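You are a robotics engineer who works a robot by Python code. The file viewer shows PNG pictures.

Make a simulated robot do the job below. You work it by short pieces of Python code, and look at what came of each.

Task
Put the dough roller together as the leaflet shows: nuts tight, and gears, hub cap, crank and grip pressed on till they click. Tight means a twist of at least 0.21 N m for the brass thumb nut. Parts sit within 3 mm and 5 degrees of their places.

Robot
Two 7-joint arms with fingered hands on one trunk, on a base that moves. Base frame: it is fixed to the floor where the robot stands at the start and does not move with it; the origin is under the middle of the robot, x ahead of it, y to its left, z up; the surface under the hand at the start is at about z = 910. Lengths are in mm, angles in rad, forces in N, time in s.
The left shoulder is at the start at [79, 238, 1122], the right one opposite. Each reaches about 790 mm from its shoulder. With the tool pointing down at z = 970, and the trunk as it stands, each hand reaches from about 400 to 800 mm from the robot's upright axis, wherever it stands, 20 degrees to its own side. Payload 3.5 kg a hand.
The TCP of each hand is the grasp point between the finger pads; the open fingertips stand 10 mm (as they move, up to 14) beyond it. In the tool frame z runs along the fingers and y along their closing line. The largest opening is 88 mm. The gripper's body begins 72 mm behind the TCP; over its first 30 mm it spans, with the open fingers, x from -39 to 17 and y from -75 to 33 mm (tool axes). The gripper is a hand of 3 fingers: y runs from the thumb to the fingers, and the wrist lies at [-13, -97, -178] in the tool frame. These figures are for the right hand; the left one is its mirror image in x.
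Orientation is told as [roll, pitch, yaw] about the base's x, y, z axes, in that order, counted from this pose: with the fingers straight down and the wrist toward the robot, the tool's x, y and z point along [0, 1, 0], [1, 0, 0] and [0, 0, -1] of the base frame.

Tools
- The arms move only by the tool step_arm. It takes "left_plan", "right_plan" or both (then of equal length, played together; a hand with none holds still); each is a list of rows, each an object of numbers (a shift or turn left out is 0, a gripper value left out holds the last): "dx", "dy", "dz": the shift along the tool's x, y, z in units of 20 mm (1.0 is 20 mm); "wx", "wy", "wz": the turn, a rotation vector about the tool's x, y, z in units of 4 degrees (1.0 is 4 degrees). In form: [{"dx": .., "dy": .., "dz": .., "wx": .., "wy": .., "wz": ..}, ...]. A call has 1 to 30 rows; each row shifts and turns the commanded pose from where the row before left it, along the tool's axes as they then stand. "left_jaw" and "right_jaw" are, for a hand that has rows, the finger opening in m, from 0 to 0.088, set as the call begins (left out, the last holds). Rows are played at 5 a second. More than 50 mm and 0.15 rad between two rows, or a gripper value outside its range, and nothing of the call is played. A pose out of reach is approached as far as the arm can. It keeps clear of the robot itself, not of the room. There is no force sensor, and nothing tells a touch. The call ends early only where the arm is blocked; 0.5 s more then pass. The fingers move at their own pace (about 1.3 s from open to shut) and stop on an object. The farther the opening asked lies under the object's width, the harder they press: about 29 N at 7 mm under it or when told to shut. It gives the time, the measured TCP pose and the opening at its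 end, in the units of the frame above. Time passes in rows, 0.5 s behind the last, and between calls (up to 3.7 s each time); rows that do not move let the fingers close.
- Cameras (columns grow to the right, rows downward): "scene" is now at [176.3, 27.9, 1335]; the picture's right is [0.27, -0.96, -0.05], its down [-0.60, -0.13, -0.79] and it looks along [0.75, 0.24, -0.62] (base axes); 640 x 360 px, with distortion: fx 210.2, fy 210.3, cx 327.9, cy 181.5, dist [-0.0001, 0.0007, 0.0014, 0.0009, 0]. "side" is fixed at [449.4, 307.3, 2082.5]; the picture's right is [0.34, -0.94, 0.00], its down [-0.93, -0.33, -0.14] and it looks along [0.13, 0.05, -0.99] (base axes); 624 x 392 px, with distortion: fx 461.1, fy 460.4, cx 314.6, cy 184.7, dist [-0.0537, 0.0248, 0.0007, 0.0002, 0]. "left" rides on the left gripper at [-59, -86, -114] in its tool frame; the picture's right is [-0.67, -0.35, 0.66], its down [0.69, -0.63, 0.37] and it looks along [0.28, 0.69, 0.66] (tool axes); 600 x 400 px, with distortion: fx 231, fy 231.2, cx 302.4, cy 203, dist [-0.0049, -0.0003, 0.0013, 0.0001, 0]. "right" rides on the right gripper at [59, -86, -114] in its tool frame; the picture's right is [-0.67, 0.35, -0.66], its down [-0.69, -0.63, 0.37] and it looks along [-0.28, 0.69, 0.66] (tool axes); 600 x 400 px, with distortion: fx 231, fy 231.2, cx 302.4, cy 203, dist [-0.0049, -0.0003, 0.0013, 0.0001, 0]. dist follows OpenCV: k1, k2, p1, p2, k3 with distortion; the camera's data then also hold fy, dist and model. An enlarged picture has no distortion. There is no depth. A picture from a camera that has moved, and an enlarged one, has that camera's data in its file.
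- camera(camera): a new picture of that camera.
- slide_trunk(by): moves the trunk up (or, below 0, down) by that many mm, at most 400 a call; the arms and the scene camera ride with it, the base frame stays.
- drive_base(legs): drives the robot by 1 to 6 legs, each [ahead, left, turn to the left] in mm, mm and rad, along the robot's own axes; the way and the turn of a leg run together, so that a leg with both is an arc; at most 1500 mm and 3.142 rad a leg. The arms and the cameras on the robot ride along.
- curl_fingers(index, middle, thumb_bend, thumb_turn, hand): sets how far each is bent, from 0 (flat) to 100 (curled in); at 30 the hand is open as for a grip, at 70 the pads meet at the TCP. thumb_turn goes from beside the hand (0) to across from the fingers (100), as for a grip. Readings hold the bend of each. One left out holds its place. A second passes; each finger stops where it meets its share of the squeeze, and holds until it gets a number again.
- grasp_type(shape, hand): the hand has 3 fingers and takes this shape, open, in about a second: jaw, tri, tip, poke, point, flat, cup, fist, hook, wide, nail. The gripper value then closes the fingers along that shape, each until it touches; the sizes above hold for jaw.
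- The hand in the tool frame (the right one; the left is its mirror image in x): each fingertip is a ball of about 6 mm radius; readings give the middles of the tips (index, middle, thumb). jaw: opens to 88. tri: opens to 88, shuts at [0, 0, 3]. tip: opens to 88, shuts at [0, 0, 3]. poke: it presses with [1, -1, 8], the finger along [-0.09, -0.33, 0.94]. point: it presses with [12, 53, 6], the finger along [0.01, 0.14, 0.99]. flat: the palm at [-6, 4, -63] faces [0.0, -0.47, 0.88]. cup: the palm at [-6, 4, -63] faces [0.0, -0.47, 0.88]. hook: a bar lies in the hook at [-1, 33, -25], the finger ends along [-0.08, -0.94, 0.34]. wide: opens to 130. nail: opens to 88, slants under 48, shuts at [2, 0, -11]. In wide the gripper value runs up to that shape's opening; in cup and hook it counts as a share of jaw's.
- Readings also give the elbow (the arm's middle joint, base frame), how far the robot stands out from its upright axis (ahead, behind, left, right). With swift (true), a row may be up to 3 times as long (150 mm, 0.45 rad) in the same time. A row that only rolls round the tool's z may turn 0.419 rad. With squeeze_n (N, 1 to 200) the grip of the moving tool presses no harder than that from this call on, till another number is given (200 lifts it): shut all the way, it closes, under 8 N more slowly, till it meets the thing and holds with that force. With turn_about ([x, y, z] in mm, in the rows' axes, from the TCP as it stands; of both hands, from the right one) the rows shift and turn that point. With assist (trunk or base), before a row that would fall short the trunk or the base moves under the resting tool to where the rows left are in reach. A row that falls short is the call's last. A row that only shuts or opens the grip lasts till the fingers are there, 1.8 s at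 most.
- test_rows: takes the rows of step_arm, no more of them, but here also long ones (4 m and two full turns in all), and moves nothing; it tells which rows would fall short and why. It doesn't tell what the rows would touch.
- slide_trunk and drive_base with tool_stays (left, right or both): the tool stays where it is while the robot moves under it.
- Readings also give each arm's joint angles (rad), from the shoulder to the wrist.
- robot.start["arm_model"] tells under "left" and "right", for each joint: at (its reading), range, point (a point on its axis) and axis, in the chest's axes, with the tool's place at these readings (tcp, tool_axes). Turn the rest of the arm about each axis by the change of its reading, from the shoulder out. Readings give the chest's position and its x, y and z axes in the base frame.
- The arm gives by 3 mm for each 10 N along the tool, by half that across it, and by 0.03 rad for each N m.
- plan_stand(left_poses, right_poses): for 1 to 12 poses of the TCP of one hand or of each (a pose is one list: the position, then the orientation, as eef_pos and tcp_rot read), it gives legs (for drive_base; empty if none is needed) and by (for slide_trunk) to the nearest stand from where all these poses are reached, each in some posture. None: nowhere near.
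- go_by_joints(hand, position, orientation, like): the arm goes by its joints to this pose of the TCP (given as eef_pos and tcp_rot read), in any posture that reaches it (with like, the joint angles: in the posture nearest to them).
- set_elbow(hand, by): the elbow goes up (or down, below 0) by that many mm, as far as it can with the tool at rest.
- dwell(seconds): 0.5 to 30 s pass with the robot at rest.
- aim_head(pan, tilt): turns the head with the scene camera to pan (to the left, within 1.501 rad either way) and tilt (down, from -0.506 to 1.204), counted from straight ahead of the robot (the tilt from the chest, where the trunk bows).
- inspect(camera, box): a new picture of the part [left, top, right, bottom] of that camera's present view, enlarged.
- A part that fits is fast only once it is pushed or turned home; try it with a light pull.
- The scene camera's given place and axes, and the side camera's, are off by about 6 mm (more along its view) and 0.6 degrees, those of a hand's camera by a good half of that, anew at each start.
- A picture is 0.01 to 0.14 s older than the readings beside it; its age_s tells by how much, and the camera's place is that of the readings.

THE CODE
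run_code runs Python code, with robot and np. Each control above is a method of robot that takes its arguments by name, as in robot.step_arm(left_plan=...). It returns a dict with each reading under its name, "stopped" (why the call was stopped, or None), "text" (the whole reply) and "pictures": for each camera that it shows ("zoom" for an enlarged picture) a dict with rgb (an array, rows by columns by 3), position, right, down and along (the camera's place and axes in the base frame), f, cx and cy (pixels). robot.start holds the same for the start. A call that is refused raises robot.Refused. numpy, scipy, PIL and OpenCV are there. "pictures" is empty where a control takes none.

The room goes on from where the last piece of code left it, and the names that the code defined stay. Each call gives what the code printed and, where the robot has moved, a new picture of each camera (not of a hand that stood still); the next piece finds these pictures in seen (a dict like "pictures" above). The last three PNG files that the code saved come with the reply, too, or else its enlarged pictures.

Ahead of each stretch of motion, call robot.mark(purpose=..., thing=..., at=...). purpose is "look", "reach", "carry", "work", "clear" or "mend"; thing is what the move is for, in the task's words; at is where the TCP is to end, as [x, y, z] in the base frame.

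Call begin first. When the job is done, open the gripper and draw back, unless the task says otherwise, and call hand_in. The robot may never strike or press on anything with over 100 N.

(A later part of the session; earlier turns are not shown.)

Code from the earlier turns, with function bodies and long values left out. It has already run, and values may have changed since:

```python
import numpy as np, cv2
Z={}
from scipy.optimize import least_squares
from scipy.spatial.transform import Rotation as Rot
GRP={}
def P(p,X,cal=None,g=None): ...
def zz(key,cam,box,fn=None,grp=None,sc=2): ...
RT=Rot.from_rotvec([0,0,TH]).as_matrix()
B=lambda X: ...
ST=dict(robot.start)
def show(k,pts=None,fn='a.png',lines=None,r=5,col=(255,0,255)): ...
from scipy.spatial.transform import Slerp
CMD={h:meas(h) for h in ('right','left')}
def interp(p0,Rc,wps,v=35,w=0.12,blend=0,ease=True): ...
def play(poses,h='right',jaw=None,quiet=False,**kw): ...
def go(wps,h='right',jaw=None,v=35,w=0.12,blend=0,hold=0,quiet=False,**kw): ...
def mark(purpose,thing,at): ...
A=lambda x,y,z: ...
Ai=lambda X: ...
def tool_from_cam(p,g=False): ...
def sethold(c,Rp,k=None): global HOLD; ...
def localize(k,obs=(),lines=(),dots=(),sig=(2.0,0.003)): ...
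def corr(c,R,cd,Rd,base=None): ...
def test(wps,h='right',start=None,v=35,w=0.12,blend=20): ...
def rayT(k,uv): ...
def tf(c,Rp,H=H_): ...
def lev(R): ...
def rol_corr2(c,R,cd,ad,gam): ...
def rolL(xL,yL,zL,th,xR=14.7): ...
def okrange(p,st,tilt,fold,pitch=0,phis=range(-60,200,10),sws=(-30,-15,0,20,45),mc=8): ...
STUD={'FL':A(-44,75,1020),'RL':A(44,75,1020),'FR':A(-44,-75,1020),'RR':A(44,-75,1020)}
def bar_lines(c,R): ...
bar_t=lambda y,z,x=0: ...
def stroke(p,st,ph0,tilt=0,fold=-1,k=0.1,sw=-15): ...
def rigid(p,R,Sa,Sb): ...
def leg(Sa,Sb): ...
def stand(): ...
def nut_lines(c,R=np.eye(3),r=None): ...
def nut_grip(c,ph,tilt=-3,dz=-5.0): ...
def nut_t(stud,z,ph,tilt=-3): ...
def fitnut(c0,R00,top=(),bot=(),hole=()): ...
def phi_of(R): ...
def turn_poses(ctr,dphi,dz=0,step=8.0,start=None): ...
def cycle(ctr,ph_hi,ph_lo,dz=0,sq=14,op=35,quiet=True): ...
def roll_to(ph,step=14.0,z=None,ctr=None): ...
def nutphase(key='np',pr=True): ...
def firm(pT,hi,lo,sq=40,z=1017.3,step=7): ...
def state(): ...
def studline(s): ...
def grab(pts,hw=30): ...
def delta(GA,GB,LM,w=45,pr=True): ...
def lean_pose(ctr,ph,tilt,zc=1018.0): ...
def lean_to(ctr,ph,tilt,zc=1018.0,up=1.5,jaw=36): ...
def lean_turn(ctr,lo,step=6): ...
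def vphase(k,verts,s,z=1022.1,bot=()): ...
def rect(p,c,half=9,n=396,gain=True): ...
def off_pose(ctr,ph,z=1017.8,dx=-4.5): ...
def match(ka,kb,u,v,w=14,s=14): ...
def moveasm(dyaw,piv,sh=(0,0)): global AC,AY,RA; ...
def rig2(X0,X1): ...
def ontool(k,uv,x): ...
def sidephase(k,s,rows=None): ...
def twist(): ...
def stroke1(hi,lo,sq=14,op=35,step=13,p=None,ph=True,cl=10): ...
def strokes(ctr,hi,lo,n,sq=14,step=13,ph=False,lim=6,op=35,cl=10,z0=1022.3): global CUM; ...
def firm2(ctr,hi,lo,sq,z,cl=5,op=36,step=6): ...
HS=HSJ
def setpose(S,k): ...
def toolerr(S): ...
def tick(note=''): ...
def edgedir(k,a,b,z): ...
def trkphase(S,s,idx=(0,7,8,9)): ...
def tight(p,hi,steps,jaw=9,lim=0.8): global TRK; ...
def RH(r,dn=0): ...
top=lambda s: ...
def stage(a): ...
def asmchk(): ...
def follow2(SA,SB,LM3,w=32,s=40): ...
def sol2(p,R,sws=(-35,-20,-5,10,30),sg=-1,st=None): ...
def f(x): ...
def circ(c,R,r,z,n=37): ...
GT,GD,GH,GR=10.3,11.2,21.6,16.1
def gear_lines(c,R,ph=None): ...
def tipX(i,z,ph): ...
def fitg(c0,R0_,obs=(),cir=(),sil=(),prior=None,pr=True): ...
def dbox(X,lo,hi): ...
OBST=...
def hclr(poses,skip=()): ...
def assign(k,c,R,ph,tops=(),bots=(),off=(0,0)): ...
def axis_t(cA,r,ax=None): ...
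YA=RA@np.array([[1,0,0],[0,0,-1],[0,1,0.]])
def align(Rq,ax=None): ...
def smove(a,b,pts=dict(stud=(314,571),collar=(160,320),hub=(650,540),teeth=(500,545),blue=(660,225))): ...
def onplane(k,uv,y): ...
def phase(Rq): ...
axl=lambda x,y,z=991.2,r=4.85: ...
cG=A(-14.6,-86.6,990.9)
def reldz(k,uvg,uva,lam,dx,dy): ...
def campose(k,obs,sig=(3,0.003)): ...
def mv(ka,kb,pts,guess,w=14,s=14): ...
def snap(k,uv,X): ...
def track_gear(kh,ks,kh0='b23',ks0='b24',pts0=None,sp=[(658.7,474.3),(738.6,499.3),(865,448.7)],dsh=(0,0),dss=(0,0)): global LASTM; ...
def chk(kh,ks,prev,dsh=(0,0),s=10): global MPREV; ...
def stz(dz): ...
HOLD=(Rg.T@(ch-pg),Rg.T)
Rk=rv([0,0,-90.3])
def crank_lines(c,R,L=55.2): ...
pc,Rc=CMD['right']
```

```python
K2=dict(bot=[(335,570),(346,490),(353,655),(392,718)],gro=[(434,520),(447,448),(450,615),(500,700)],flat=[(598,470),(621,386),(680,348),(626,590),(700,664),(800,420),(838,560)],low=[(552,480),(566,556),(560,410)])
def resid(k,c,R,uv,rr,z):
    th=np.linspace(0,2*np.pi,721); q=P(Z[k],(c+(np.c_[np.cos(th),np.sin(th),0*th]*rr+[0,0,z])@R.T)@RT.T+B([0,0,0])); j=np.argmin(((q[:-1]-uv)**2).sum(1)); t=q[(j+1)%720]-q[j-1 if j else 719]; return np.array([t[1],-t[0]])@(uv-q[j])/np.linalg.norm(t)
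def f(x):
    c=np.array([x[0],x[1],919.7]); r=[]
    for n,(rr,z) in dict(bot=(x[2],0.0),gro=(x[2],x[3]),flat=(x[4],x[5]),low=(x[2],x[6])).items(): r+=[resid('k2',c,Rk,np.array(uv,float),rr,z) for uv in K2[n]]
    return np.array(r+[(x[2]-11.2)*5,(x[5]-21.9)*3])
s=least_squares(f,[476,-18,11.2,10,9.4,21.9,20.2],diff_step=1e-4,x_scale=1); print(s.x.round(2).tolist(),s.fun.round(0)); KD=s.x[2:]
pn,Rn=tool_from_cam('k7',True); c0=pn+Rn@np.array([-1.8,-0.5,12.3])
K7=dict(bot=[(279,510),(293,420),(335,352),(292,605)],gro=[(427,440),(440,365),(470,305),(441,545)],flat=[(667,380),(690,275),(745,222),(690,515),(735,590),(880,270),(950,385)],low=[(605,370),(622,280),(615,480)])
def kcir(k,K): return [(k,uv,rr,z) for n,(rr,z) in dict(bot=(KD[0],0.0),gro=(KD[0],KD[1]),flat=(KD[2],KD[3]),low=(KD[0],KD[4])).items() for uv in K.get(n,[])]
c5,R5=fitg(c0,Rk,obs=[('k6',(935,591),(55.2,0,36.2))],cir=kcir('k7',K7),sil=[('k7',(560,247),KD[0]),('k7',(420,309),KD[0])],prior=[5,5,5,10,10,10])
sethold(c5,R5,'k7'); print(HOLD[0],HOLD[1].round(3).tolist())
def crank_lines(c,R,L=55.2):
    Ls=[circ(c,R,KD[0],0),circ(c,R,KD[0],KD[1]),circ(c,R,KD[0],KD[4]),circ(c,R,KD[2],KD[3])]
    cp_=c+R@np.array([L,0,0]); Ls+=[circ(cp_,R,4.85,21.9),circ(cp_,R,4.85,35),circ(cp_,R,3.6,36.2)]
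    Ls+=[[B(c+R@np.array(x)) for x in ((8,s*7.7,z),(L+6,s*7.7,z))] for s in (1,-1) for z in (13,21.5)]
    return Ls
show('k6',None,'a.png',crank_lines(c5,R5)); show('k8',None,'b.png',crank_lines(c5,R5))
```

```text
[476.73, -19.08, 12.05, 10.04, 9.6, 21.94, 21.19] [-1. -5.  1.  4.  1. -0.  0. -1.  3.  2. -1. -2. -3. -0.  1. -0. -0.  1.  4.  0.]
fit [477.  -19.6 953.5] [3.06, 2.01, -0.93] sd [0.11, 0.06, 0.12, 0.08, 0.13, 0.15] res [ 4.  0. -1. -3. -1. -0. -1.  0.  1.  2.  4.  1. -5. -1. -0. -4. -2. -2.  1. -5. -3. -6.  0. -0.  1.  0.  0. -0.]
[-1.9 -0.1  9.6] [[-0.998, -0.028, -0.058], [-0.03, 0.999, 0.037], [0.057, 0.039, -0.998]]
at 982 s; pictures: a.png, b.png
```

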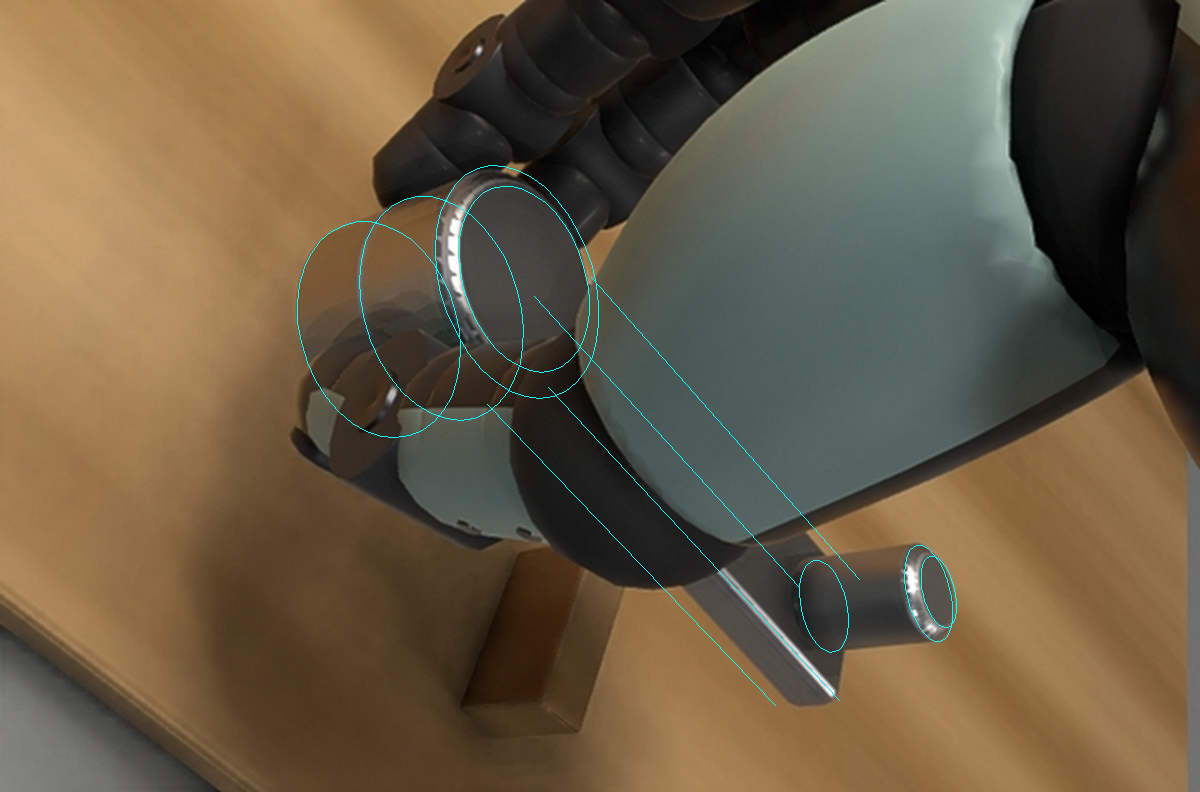

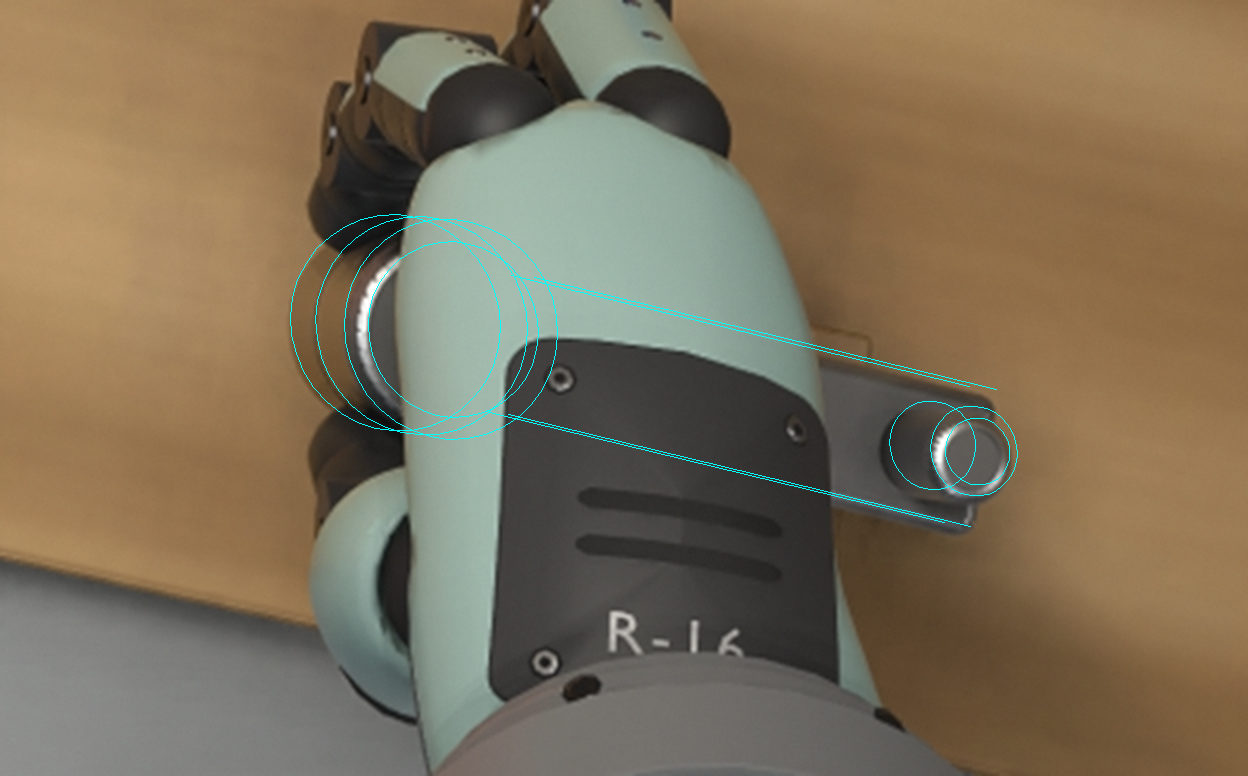

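```python
def f(x):
    c=np.array([x[0],x[1],919.7+x[7]]); r=[]
    for n,(rr,z) in dict(bot=(x[2],0.0),gro=(x[2],x[3]),flat=(x[4],x[5]),low=(x[2],x[6])).items(): r+=[resid('k2',c,Rk,np.array(uv,float),rr,z) for uv in K2[n]]
    for uv in ((500,389),(420,424),(600,345),(660,712),(610,727)):
        o,d=rayT('k2',uv); n=np.cross(d,[0,0,1.]); r.append((abs((c-o)@n)/np.linalg.norm(n)-x[2])*15)
    return np.array(r+[(x[2]-11.3)*20,(x[5]-21.9)*5,x[7]])
s=least_squares(f,[476,-18,11.2,10,9.4,21.9,20.2,0],diff_step=1e-4,x_scale=1); print(s.x.round(2).tolist(),s.fun.round(0)); KD=s.x[2:7]
c5,R5=fitg(c0,Rk,obs=[('k6',(935,591),(55.2,0,36.2))],cir=kcir('k7',K7),sil=[('k7',(560,247),KD[0]),('k7',(420,309),KD[0])],prior=[5,5,5,10,10,10])
sethold(c5,R5,'k7'); print(HOLD[0],HOLD[1].round(3).tolist())
show('k8',None,'b.png',crank_lines(c5,R5))
pc,Rc=CMD['right']; pt,Rt=axis_t(A(-14.7,-121,991.5),65)
wp=[(pc+[10,6,38],Rc),(pt-RA[:,1]*34+[-10,0,20],Rt),(pt,Rt)]
test(wp); poses=interp(*CMD['right'],wp,v=30,w=0.11,blend=25); hclr(poses)
KP=np.array([[0,0,0],[62,8,12],[62,-8,12],[55,0,36],[30,0,12]])
X=np.array([p+R@(HOLD[0]+HOLD[1]@k_) for p,R in poses for k_ in KP]); print({k:round(dbox(X,*OBST[k]).min()) for k in ('board','hopper','grip','crad','crad1','crad2')})
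```

```text
[476.75, -18.61, 11.08, 9.99, 9.48, 23.08, 21.39, -0.97] [ 0. -6.  1. -0.  3.  0.  2. -5.  5.  7.  4. -3. -9. -1. -4.  0. -0.  0.  2.  4. -0. -9. -9. -4.  6. -1.]
fit [476.9 -18.6 953.4] [3.53, 0.5, -0.18] sd [0.11, 0.06, 0.12, 0.08, 0.12, 0.14] res [-5. -1.  0. -1. -1. -1.  3.  2. -2.  5.  4.  3.  0. -1. -1.  4.  3. -1. -3. -3.  5. -1.  0.  0.  1.  0.  0. -0.]
[-0.9 -0.2  9.7] [[-0.998, -0.015, -0.066], [-0.016, 1.0, 0.012], [0.065, 0.013, -0.998]]
19 rows: every row is in reach | hand clr 109
    k 0.0 e0.00 st0.15 c95 [0.3, 0.8, -0.1, 1.0, 1.9, -1.0, 1.7]
    k 0.1 e0.00 st0.16 c95 [0.3, 0.7, 0.0, 1.0, 1.8, -1.1, 1.7]
    k 0.3 e0.00 st0.17 c95 [0.3, 0.6, 0.2, 1.0, 1.7, -1.2, 1.8]
{'board': 23, 'table': 33, 'hopper': 52, 'grip': 132, 'crank': 30, 'crad': 7, 'crad2': 51, 'crad1': 47, 'asm': 49, 'plate': 49, 'wall': 109}
{'board': 39, 'hopper': 14, 'grip': 125, 'crad': 47, 'crad1': 33, 'crad2': 83}
at 982 s; pictures: scene, side, b.png
```

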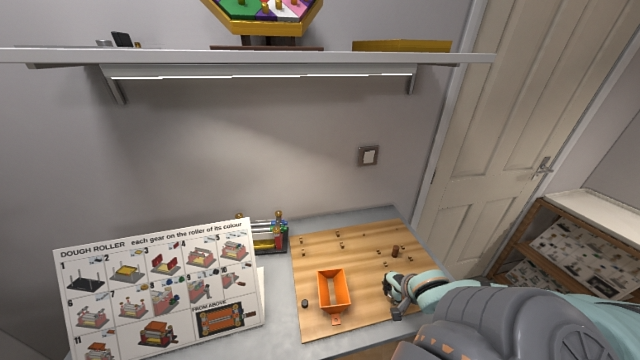

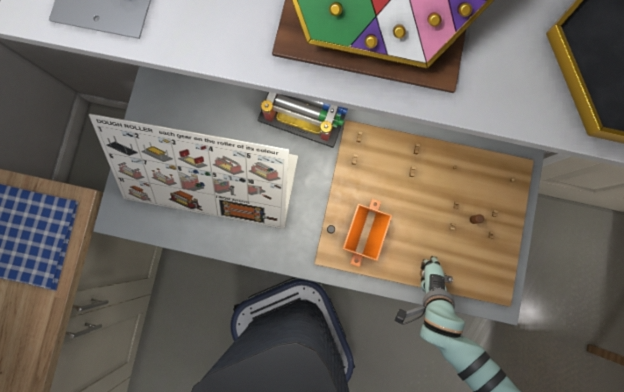

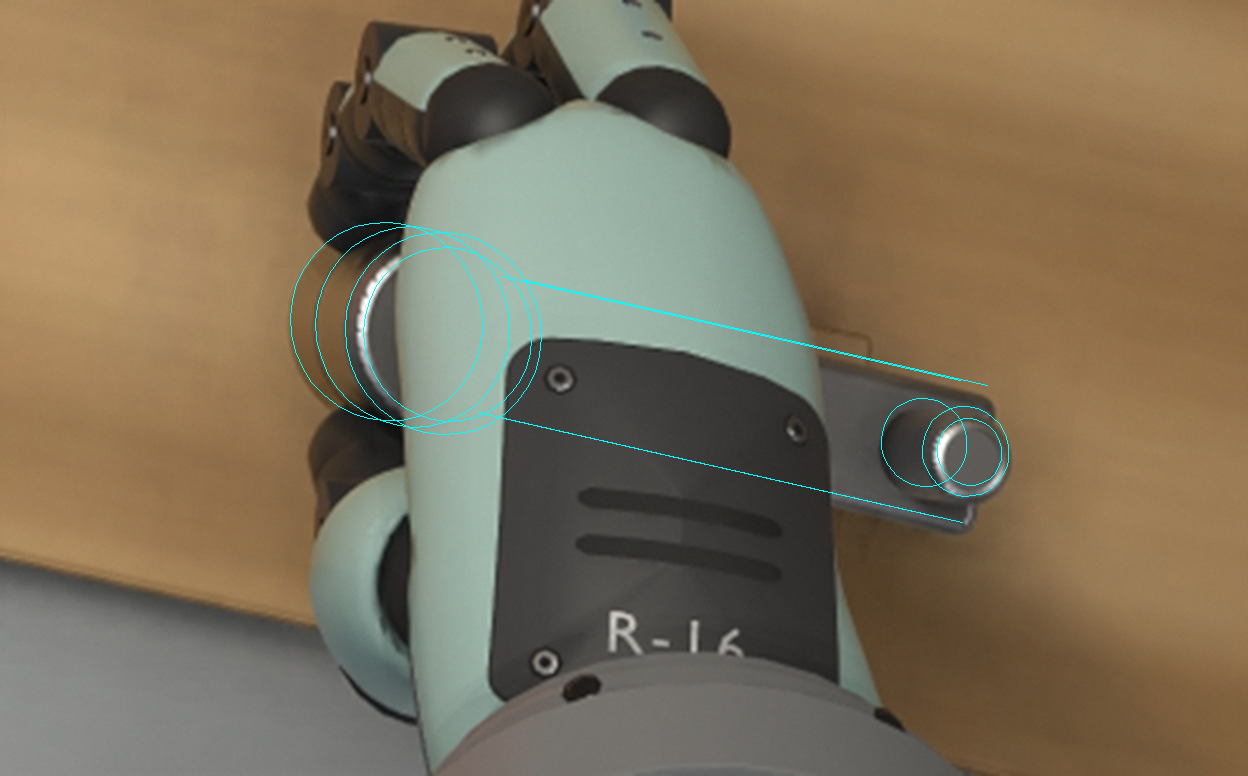

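```python
print(HS.round(0).tolist())
for r in (55,65,75,90):
    pt,Rt=axis_t(A(-14.7,-121,991),r); print(r,end=' '); hclr([(pt+RA[:,1]*d,Rt) for d in (-10,0,10,20,27)])
pt,Rt=axis_t(A(-14.7,-121,991.5),65)
Rm=Slerp([0,1],Rot.from_matrix([Rc,Rt]))([0.55]).as_matrix()[0]
wp=[(pc+[14,2,40],Rc),(np.array([660,55,1012.]),Rm),(pt-RA[:,1]*34+[-8,0,20],Rt),(pt,Rt)]
test(wp); poses=interp(*CMD['right'],wp,v=30,w=0.11,blend=25); hclr(poses)
X=np.array([p+R@(HOLD[0]+HOLD[1]@k_) for p,R in poses for k_ in KP]); print({k:round(dbox(X,*OBST[k]).min()) for k in ('board','hopper','grip','crad','crad1','crad2')})
```

```text
[[-13.0, -97.0, -178.0, 50.0], [-13.0, -64.0, -134.0, 44.0], [63.0, -96.0, -123.0, 19.0], [25.0, -75.0, -125.0, 15.0], [-11.0, -45.0, -100.0, 32.0], [-11.0, -10.0, -85.0, 30.0], [-11.0, 15.0, -72.0, 25.0], [0.0, -40.0, -55.0, 18.0], [0.0, 25.0, -30.0, 16.0], [0.0, -25.0, -20.0, 12.0], [-8.0, 40.0, -28.0, 11.0], [5.0, 32.0, -26.0, 10.0]]
55 {'board': 25, 'table': 35, 'hopper': 98, 'grip': 155, 'crank': 204, 'crad': 11, 'crad2': 66, 'crad1': 41, 'asm': 22, 'plate': 28, 'wall': 102}
65 {'board': 22, 'table': 32, 'hopper': 111, 'grip': 163, 'crank': 220, 'crad': 6, 'crad2': 67, 'crad1': 38, 'asm': 22, 'plate': 26, 'wall': 105}
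75 {'board': 20, 'table': 30, 'hopper': 122, 'grip': 170, 'crank': 236, 'crad': 4, 'crad2': 67, 'crad1': 36, 'asm': 22, 'plate': 25, 'wall': 85}
90 {'board': 20, 'table': 30, 'hopper': 136, 'grip': 182, 'crank': 260, 'crad': 4, 'crad2': 68, 'crad1': 34, 'asm': 22, 'plate': 25, 'wall': 58}
20 rows: every row is in reach | hand clr 109
    k 0.0 e0.00 st0.15 c95 [0.3, 0.8, -0.2, 1.0, 2.0, -1.0, 1.7]
    k 0.1 e0.00 st0.17 c95 [0.3, 0.7, 0.0, 1.0, 1.9, -1.1, 1.7]
    k 0.3 e0.00 st0.18 c95 [0.3, 0.6, 0.2, 1.0, 1.7, -1.2, 1.8]
{'board': 23, 'table': 33, 'hopper': 75, 'grip': 108, 'crank': 30, 'crad': 7, 'crad2': 45, 'crad1': 47, 'asm': 49, 'plate': 49, 'wall': 109}
{'board': 39, 'hopper': 42, 'grip': 101, 'crad': 47, 'crad1': 33, 'crad2': 64}
at 982 s; pictures: scene, side
```

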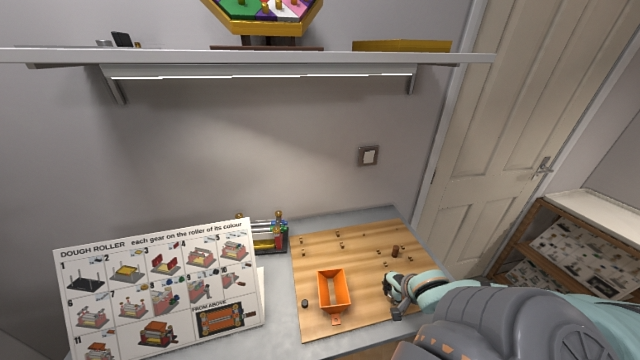

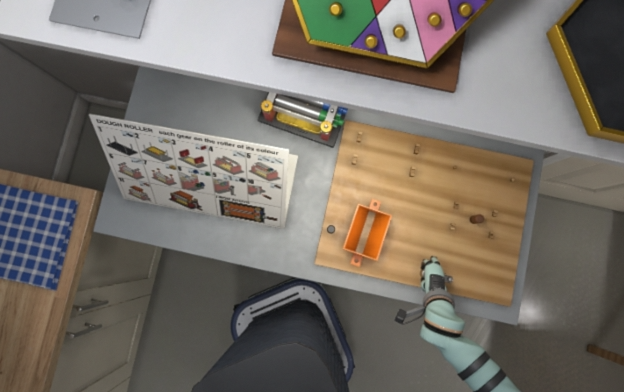

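```python
pt,Rt=axis_t(A(-14.7,-120,992.5),60)
Rm=Slerp([0,1],Rot.from_matrix([Rc,Rt]))([0.55]).as_matrix()[0]
wp=[(pc+[14,2,40],Rc),(np.array([660,55,1012.]),Rm),(pt-RA[:,1]*30+[-8,0,20],Rt),(pt,Rt)]
go(wp,v=28,w=0.10,blend=25); print(ST['right_fingertips'])
zz('k9','right',[160,160,400,330],'a.png'); zz('k10','right',[235,200,335,275],'b.png'); zz('k11','side',[320,103,370,150],'c.png')
```

```text
t=988.0 right cmd [788.  227.5 993.2] err [ 2.  -1.8 -5.3] [-0.54, -0.06, 0.28] eeferr [ 1.2 -2.7 -4. ] w 15.5 elb [ 453.  -42. 1144.] q [0.3, 0.86, -0.19, 1.08, 2.01, -0.87, 1.57] 
[[4.9, 12.2, 2.9], [-9.7, 14.0, 2.9], [-0.3, -14.2, 2.2]]
at 988 s; pictures: scene, right, side, a.png, b.png, c.png
```

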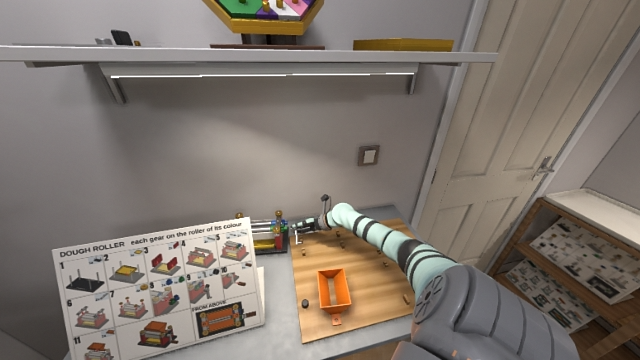

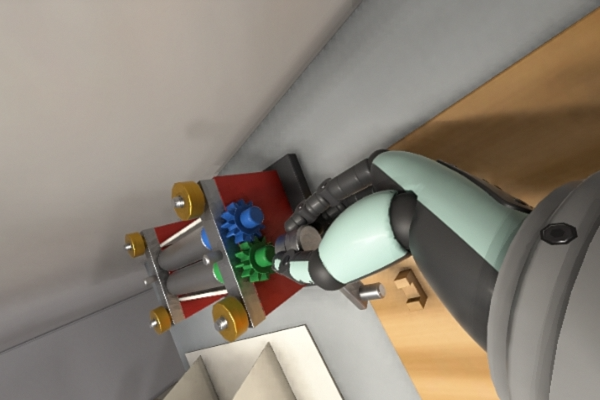

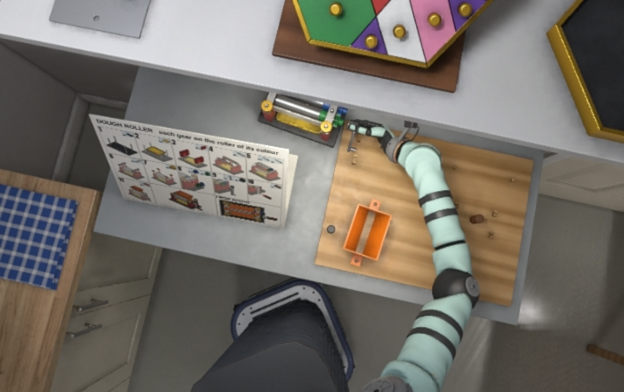

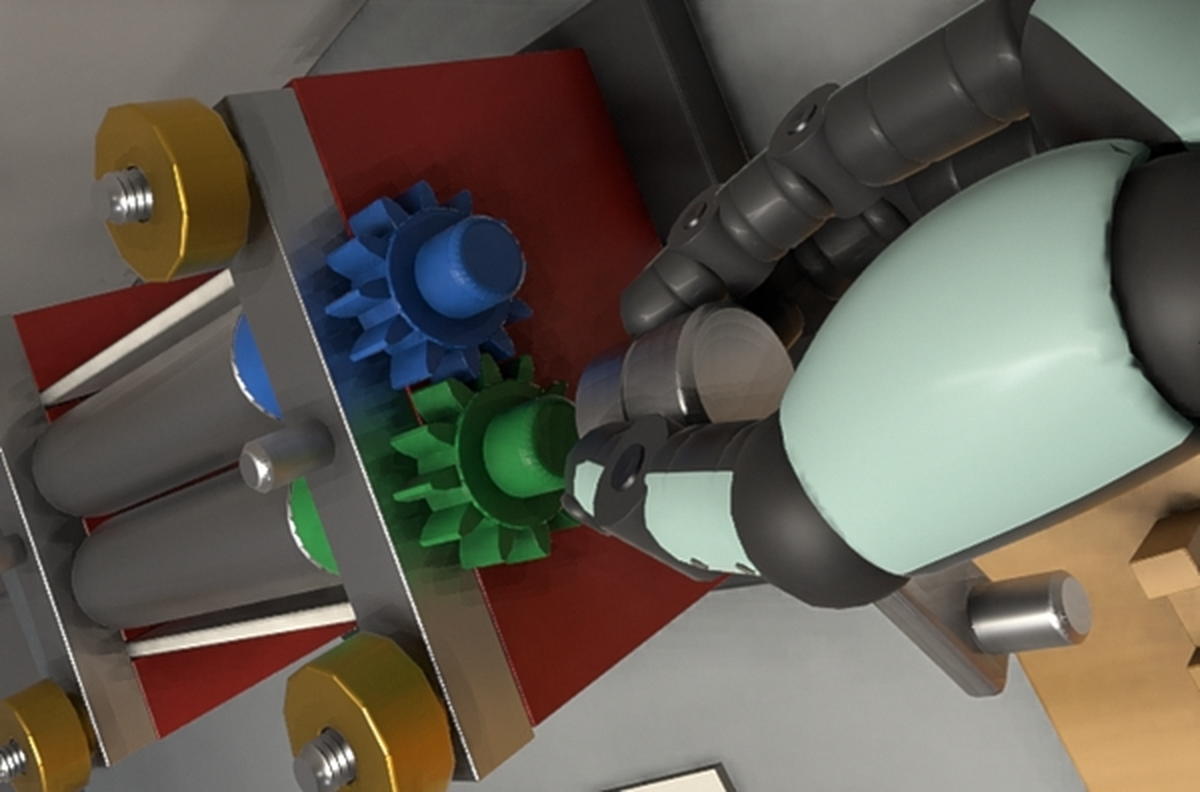

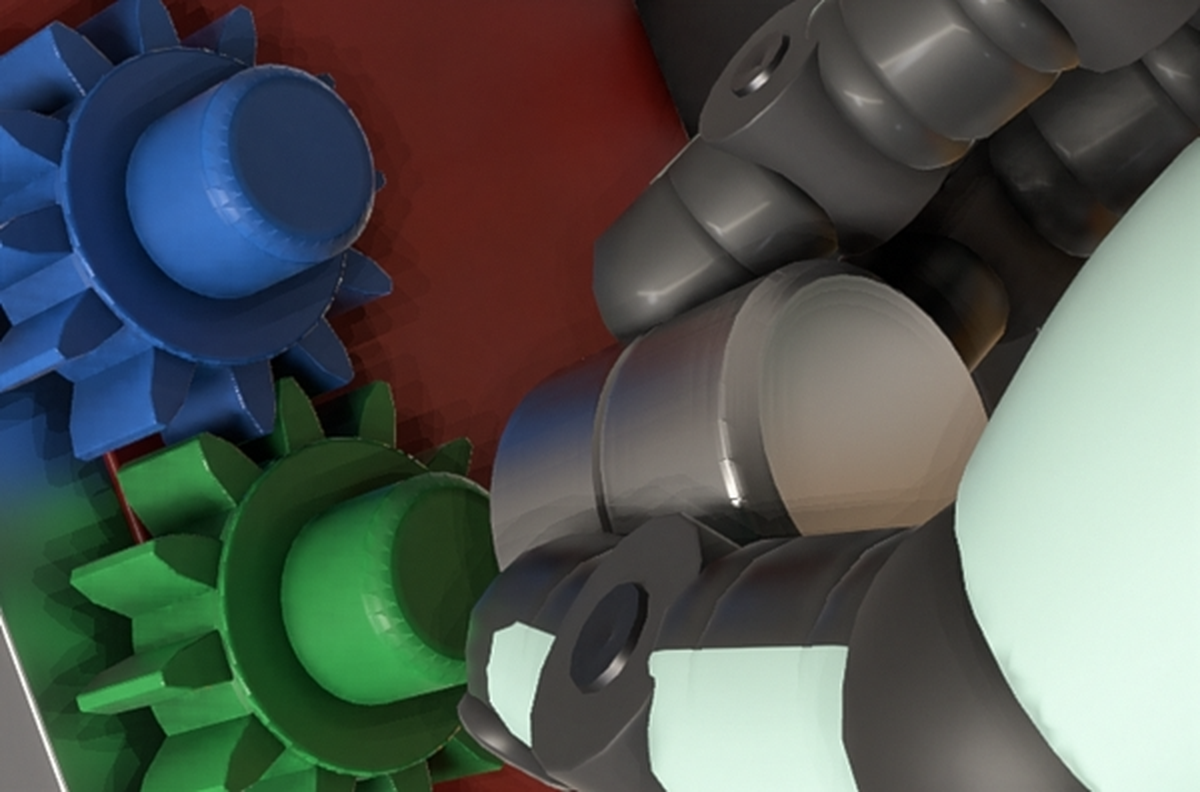

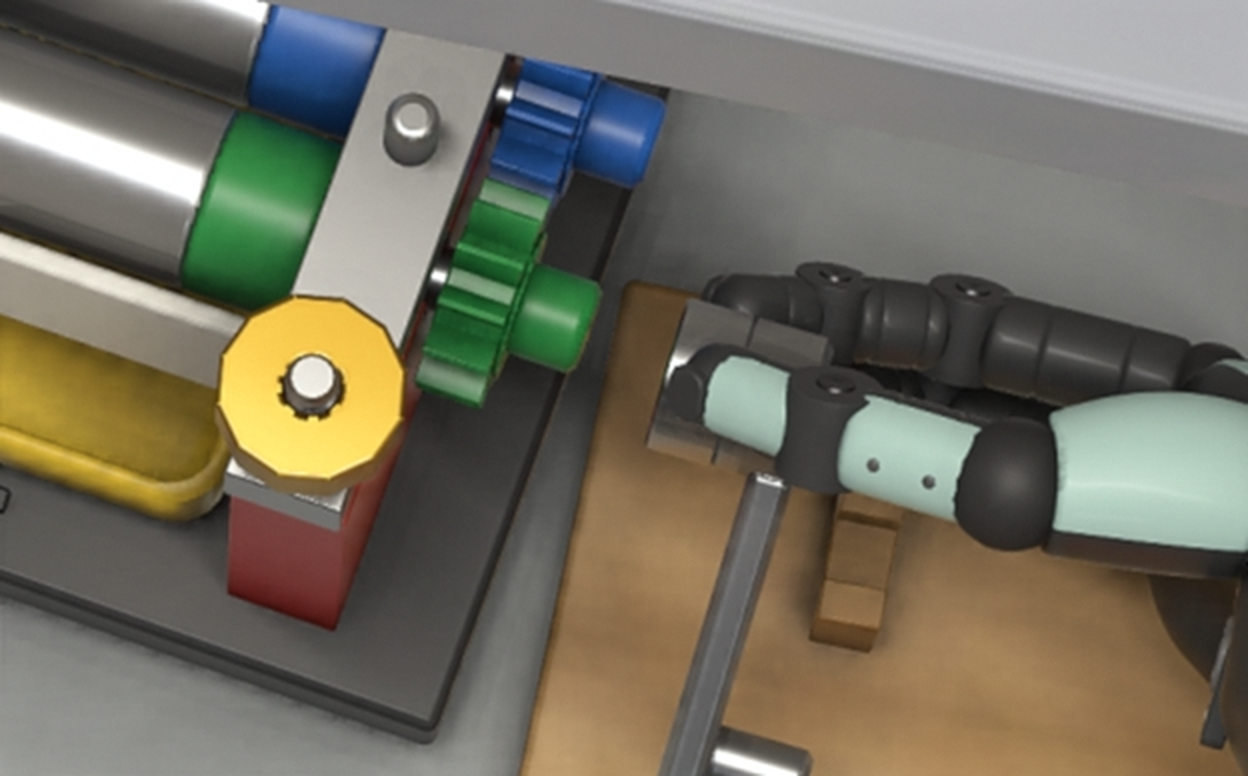

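```python
cB=A(14.7,-86.8,990.9)
obs=[('k9',(291,79),A(55,-84.3,997.6)),('k9',(583,48),A(55,-84.3,927.6)),('k9',(536,726),A(-55,-84.3,997.6)),('k9',(102,200),np.r_[STUD['RR'][:2],1027.6]),('k9',(311,770),np.r_[STUD['FR'][:2],1027.6]),('k9',(253,467),A(0,-74.6,1019.6))]
localize('k9',obs,sig=(3,0.004))
og=assign('k10',cG,YA,-5,[(203,436),(156,548),(165,672),(287,378),(384,382),(468,440)],[(117,473),(72,575),(77,702),(141,785)])
obb=assign('k10',cB,YA,20.5,[(391,288),(350,380),(268,431),(162,428),(62,355),(245,8),(50,25)],[(77,457),(168,444)])
obs2=obs+[(k,uv,cG+YA@X) for k,uv,X in og]+[(k,uv,cB+YA@X) for k,uv,X in obb]
localize('k9',obs2,sig=(3,0.004))
show('k10',None,'a.png',gear_lines(cG,YA,-5)+gear_lines(cB,YA,20.5))
pn,Rn=tool_from_cam('k10',True); c0=pn+Rn@HOLD[0]; Rq=Rn@HOLD[1]
K10=dict(bot=[(491,490),(500,435),(530,390),(497,560)],gro=[(598,440),(607,385),(628,348),(606,520)],flat=[(762,420),(772,335),(830,277),(785,510),(930,320),(980,400)],low=[(720,400),(730,335),(735,510)])
c6,R6=fitg(c0,Rq,obs=[('k9',(1075,604),(55.2,0,36.2))],cir=kcir('k10',K10),sil=[('k10',(700,307),KD[0]),('k10',(580,362),KD[0])],prior=[5,5,5,10,10,10]); print(Ai(c6),(RA.T@R6[:,2]).round(3).tolist())
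show('k11',None,'c.png',crank_lines(c6,R6)+gear_lines(cG,YA,-5)+gear_lines(cB,YA,20.5)); show('k9',None,'b.png',crank_lines(c6,R6))
```

```text
loc [0.2 0.6 1. ] [0.16, 0.4, 0.01] res [-2.  4.  1.  0. -2.  0. -0. -2.  1.  4.  2. -6.]
loc [ 1.3 -0.9  0.5] [0.52, 1.03, 0.25] res [-7.  2. -4. -5. -4. -6. -5. -1.  1. -1.  0. -8.  1. -0.  2. -4.  1.  2.  1. -0. -0. -1. -0. -2.  5. -6.  3. -2.  5. -4.  3. 18. -4.  4. -6.  2. -9. -0. -9.
 -8. -7. -8.  7.  6. 10. -1. -5. -4.  9. 18.]
fit [786.8 235.3 987.8] [-2.08, -1.91, 2.23] sd [0.04, 0.16, 0.17, 0.17, 0.19, 0.14] res [-2. -0. -1. -3. -1. -2.  5.  1. -1.  6.  1.  0. -4. -2.  2.  2.  2.  1. -5.  0. -2. -0. -0. -0. -0. -0.  0.]
[ -15.6 -122.   987.8] [0.048, -0.998, 0.035]
at 988 s; pictures: a.png, c.png, b.png
```

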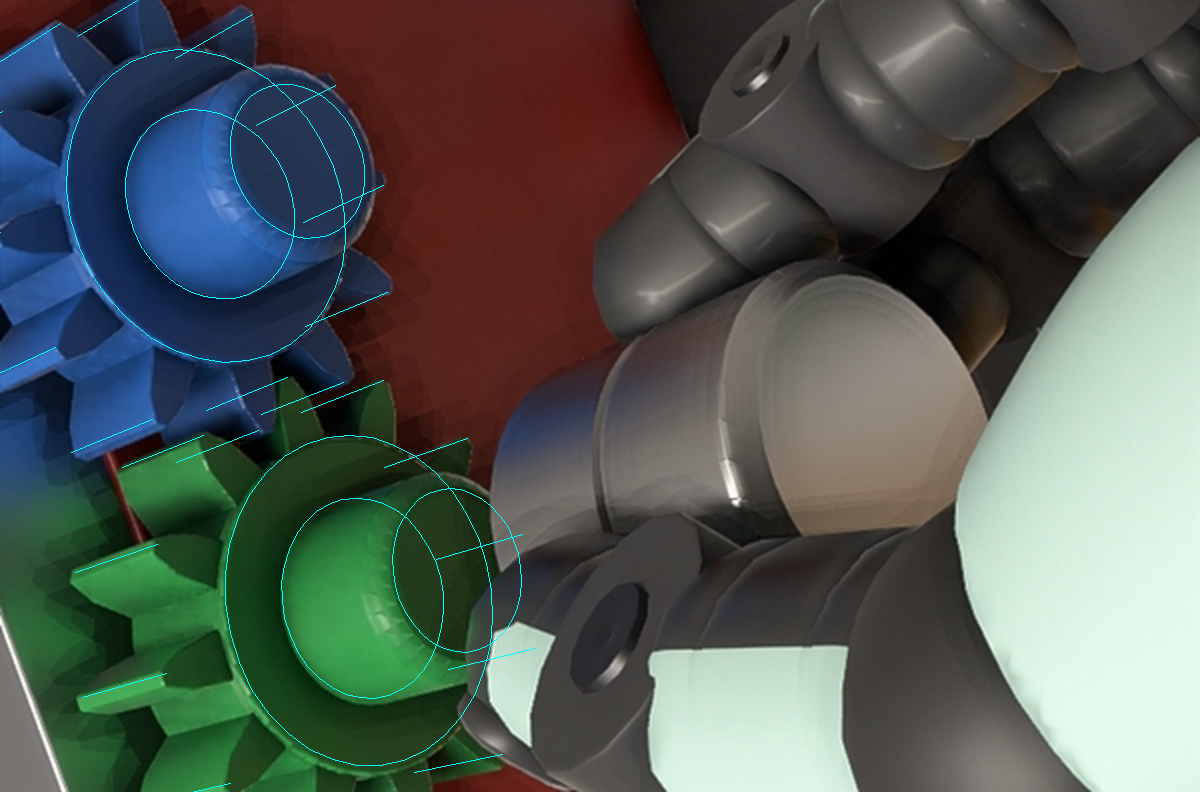

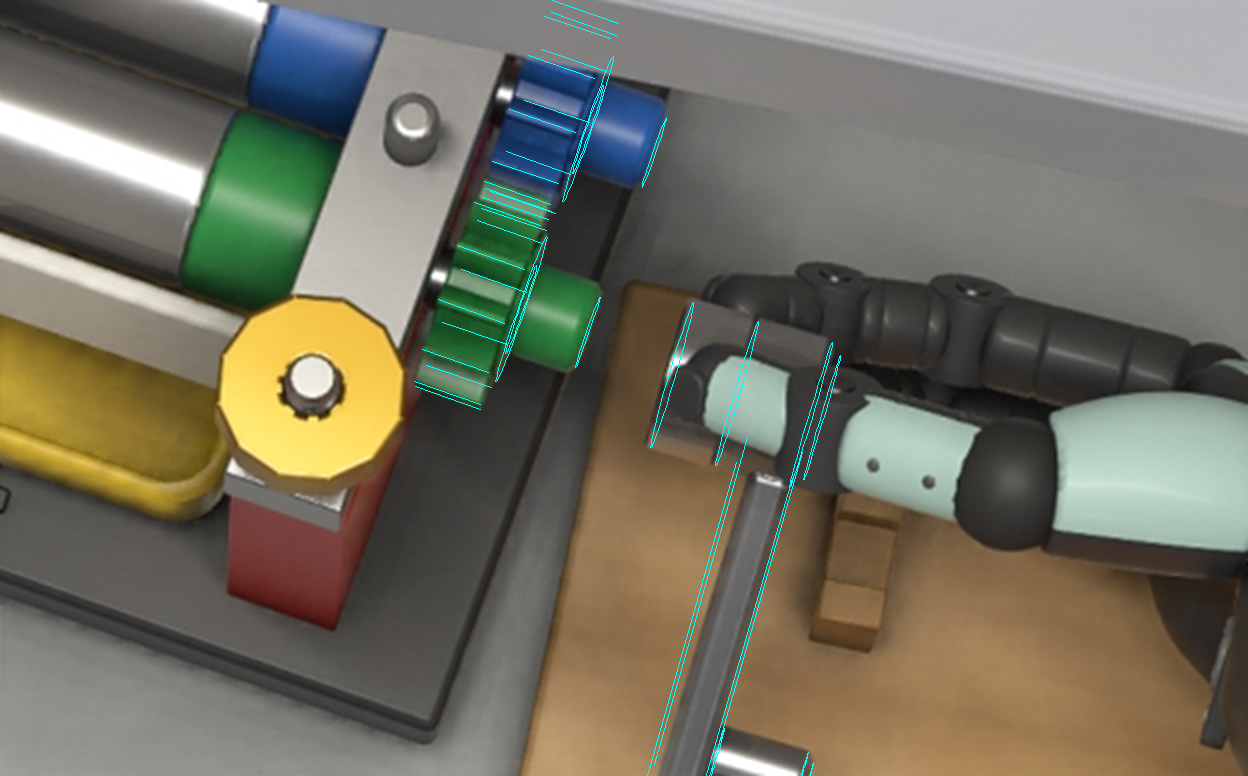

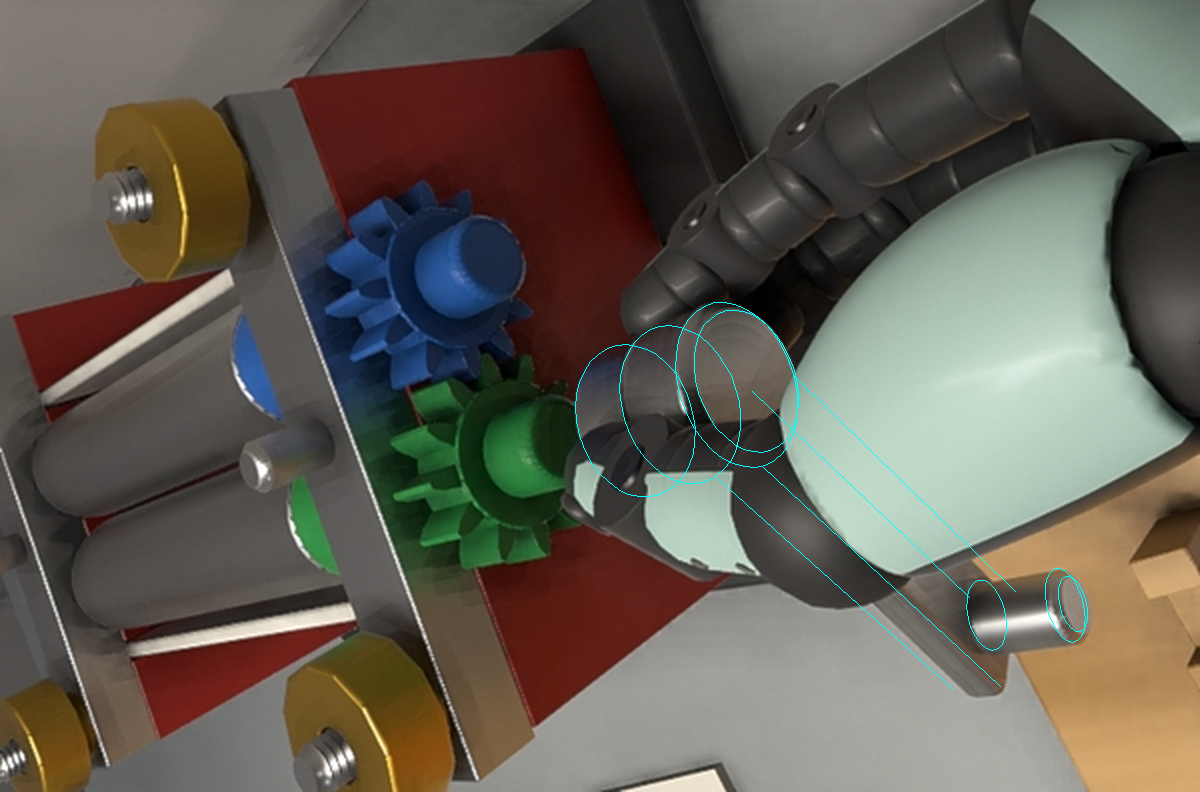

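```python
ck=A(-15.6,-121.6,988.1); Rd=align(R6)
p1,R1_=corr(ck,R6,A(-14.9,-116,990.9),Rd); p2,R2_=corr(ck,R6,A(-14.9,-111.2,990.9),Rd)
HK=(Rn.T@(ck-pn),Rn.T@R6)
REF=dict(k='k9',px=[(291,79),(583,48),(536,726),(102,200),(311,770),(253,467),(392,441),(394,498),(328,256),(326,311),(350,359),(465,567),(420,184),(161,738)])
Xa=[o[2] for o in obs]+[cG+YA@tipX(-2,0,-5),cG+YA@tipX(-3,0,-5),cB+YA@tipX(-1,0,20.5),cB+YA@tipX(-2,0,20.5),cB+YA@tipX(-3,0,20.5),cG+YA@tipX(-5,0,-5),cB+YA@tipX(1,GT,20.5),A(-55,66,997.6)]
print([np.round(P(Z['k9'],B(X))-uv).tolist() for X,uv in zip(Xa,REF['px'])])
REF['X']=[snap('k9',uv,X) for uv,X in zip(REF['px'],Xa)]
def reloc(k,box=[160,160,400,330],fn='a.png',s=9,th=0.75,carry=True):
    g0=GRP.get(Z[REF['k']]['grp']); zz(k,'right',box,fn); GRP[Z[k]['grp']]=np.array(g0)
    for it,ss in enumerate((s+8,4)):
        gs=[P(Z[k],B(X)) for X in REF['X']]; ok=[i for i,g in enumerate(gs) if 45<g[0]<1155 and 25<g[1]<770 and 20<REF['px'][i][0]<1180 and 20<REF['px'][i][1]<772]
        m=mv(REF['k'],k,[REF['px'][i] for i in ok],[gs[i] for i in ok],w=9,s=ss)
        ob_=[(k,a[0],REF['X'][i]) for a,i in zip(m,ok) if a[1]>th]
        if it==0:
            d=np.array([o[1]-P(Z[k],B(o[2])) for o in ob_]); md=np.median(d,0); ob_=[o for o,e in zip(ob_,d) if np.linalg.norm(e-md)<8]
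        import io,contextlib
        with contextlib.redirect_stdout(io.StringIO()) as fo: localize(k,ob_,sig=(3,0.01))
    print(len(ob_),fo.getvalue().strip()); p,R=tool_from_cam(k,True); c=p+R@HK[0]; Rq=R@HK[1]; print('part',Ai(c),(RA.T@Rq[:,2]).round(3).tolist()); return c,Rq
go([(p1,R1_),(p2,R2_)],v=5,w=0.03,blend=1)
c7,R7=reloc('k12'); show('k12',None,'a.png',crank_lines(c7,R7)+gear_lines(cG,YA))
zz('k13','side',[325,105,365,135]); show('k13',None,'c.png',crank_lines(c7,R7)+gear_lines(cG,YA))
```

```text
[[-7.0, 2.0], [-4.0, -5.0], [-4.0, -6.0], [-5.0, -1.0], [1.0, -1.0], [0.0, -8.0], [0.0, -2.0], [2.0, -4.0], [-1.0, 0.0], [-1.0, -4.0], [-1.0, -3.0], [0.0, -3.0], [7.0, -1.0], [2.0, -8.0]]
t=989.2 right cmd [789.7 237.5 995.8] err [ 2.1 -1.6 -1.7] [-0.39, 0.02, 0.39] eeferr [-0.9 -0.4 -1.4] w 15.6 elb [ 449.  -43. 1143.] q [0.29, 0.85, -0.19, 1.12, 1.97, -0.8, 1.62] 
14 loc [ 0.4 -0.8  0.3] [0.49, 0.98, 0.23] res [-0. -0. -0.  0. -0. -0.  0. -0. -1. -0. -1. -1.  1.  0.  0.  0.  1.  0.  0.  0.  0.  1.  0.  0. -0. -1.  0.  1.]
part [ -15.5 -111.2  994.3] [0.001, -1.0, -0.001]
at 989 s; pictures: scene, right, side, a.png, c.png
```

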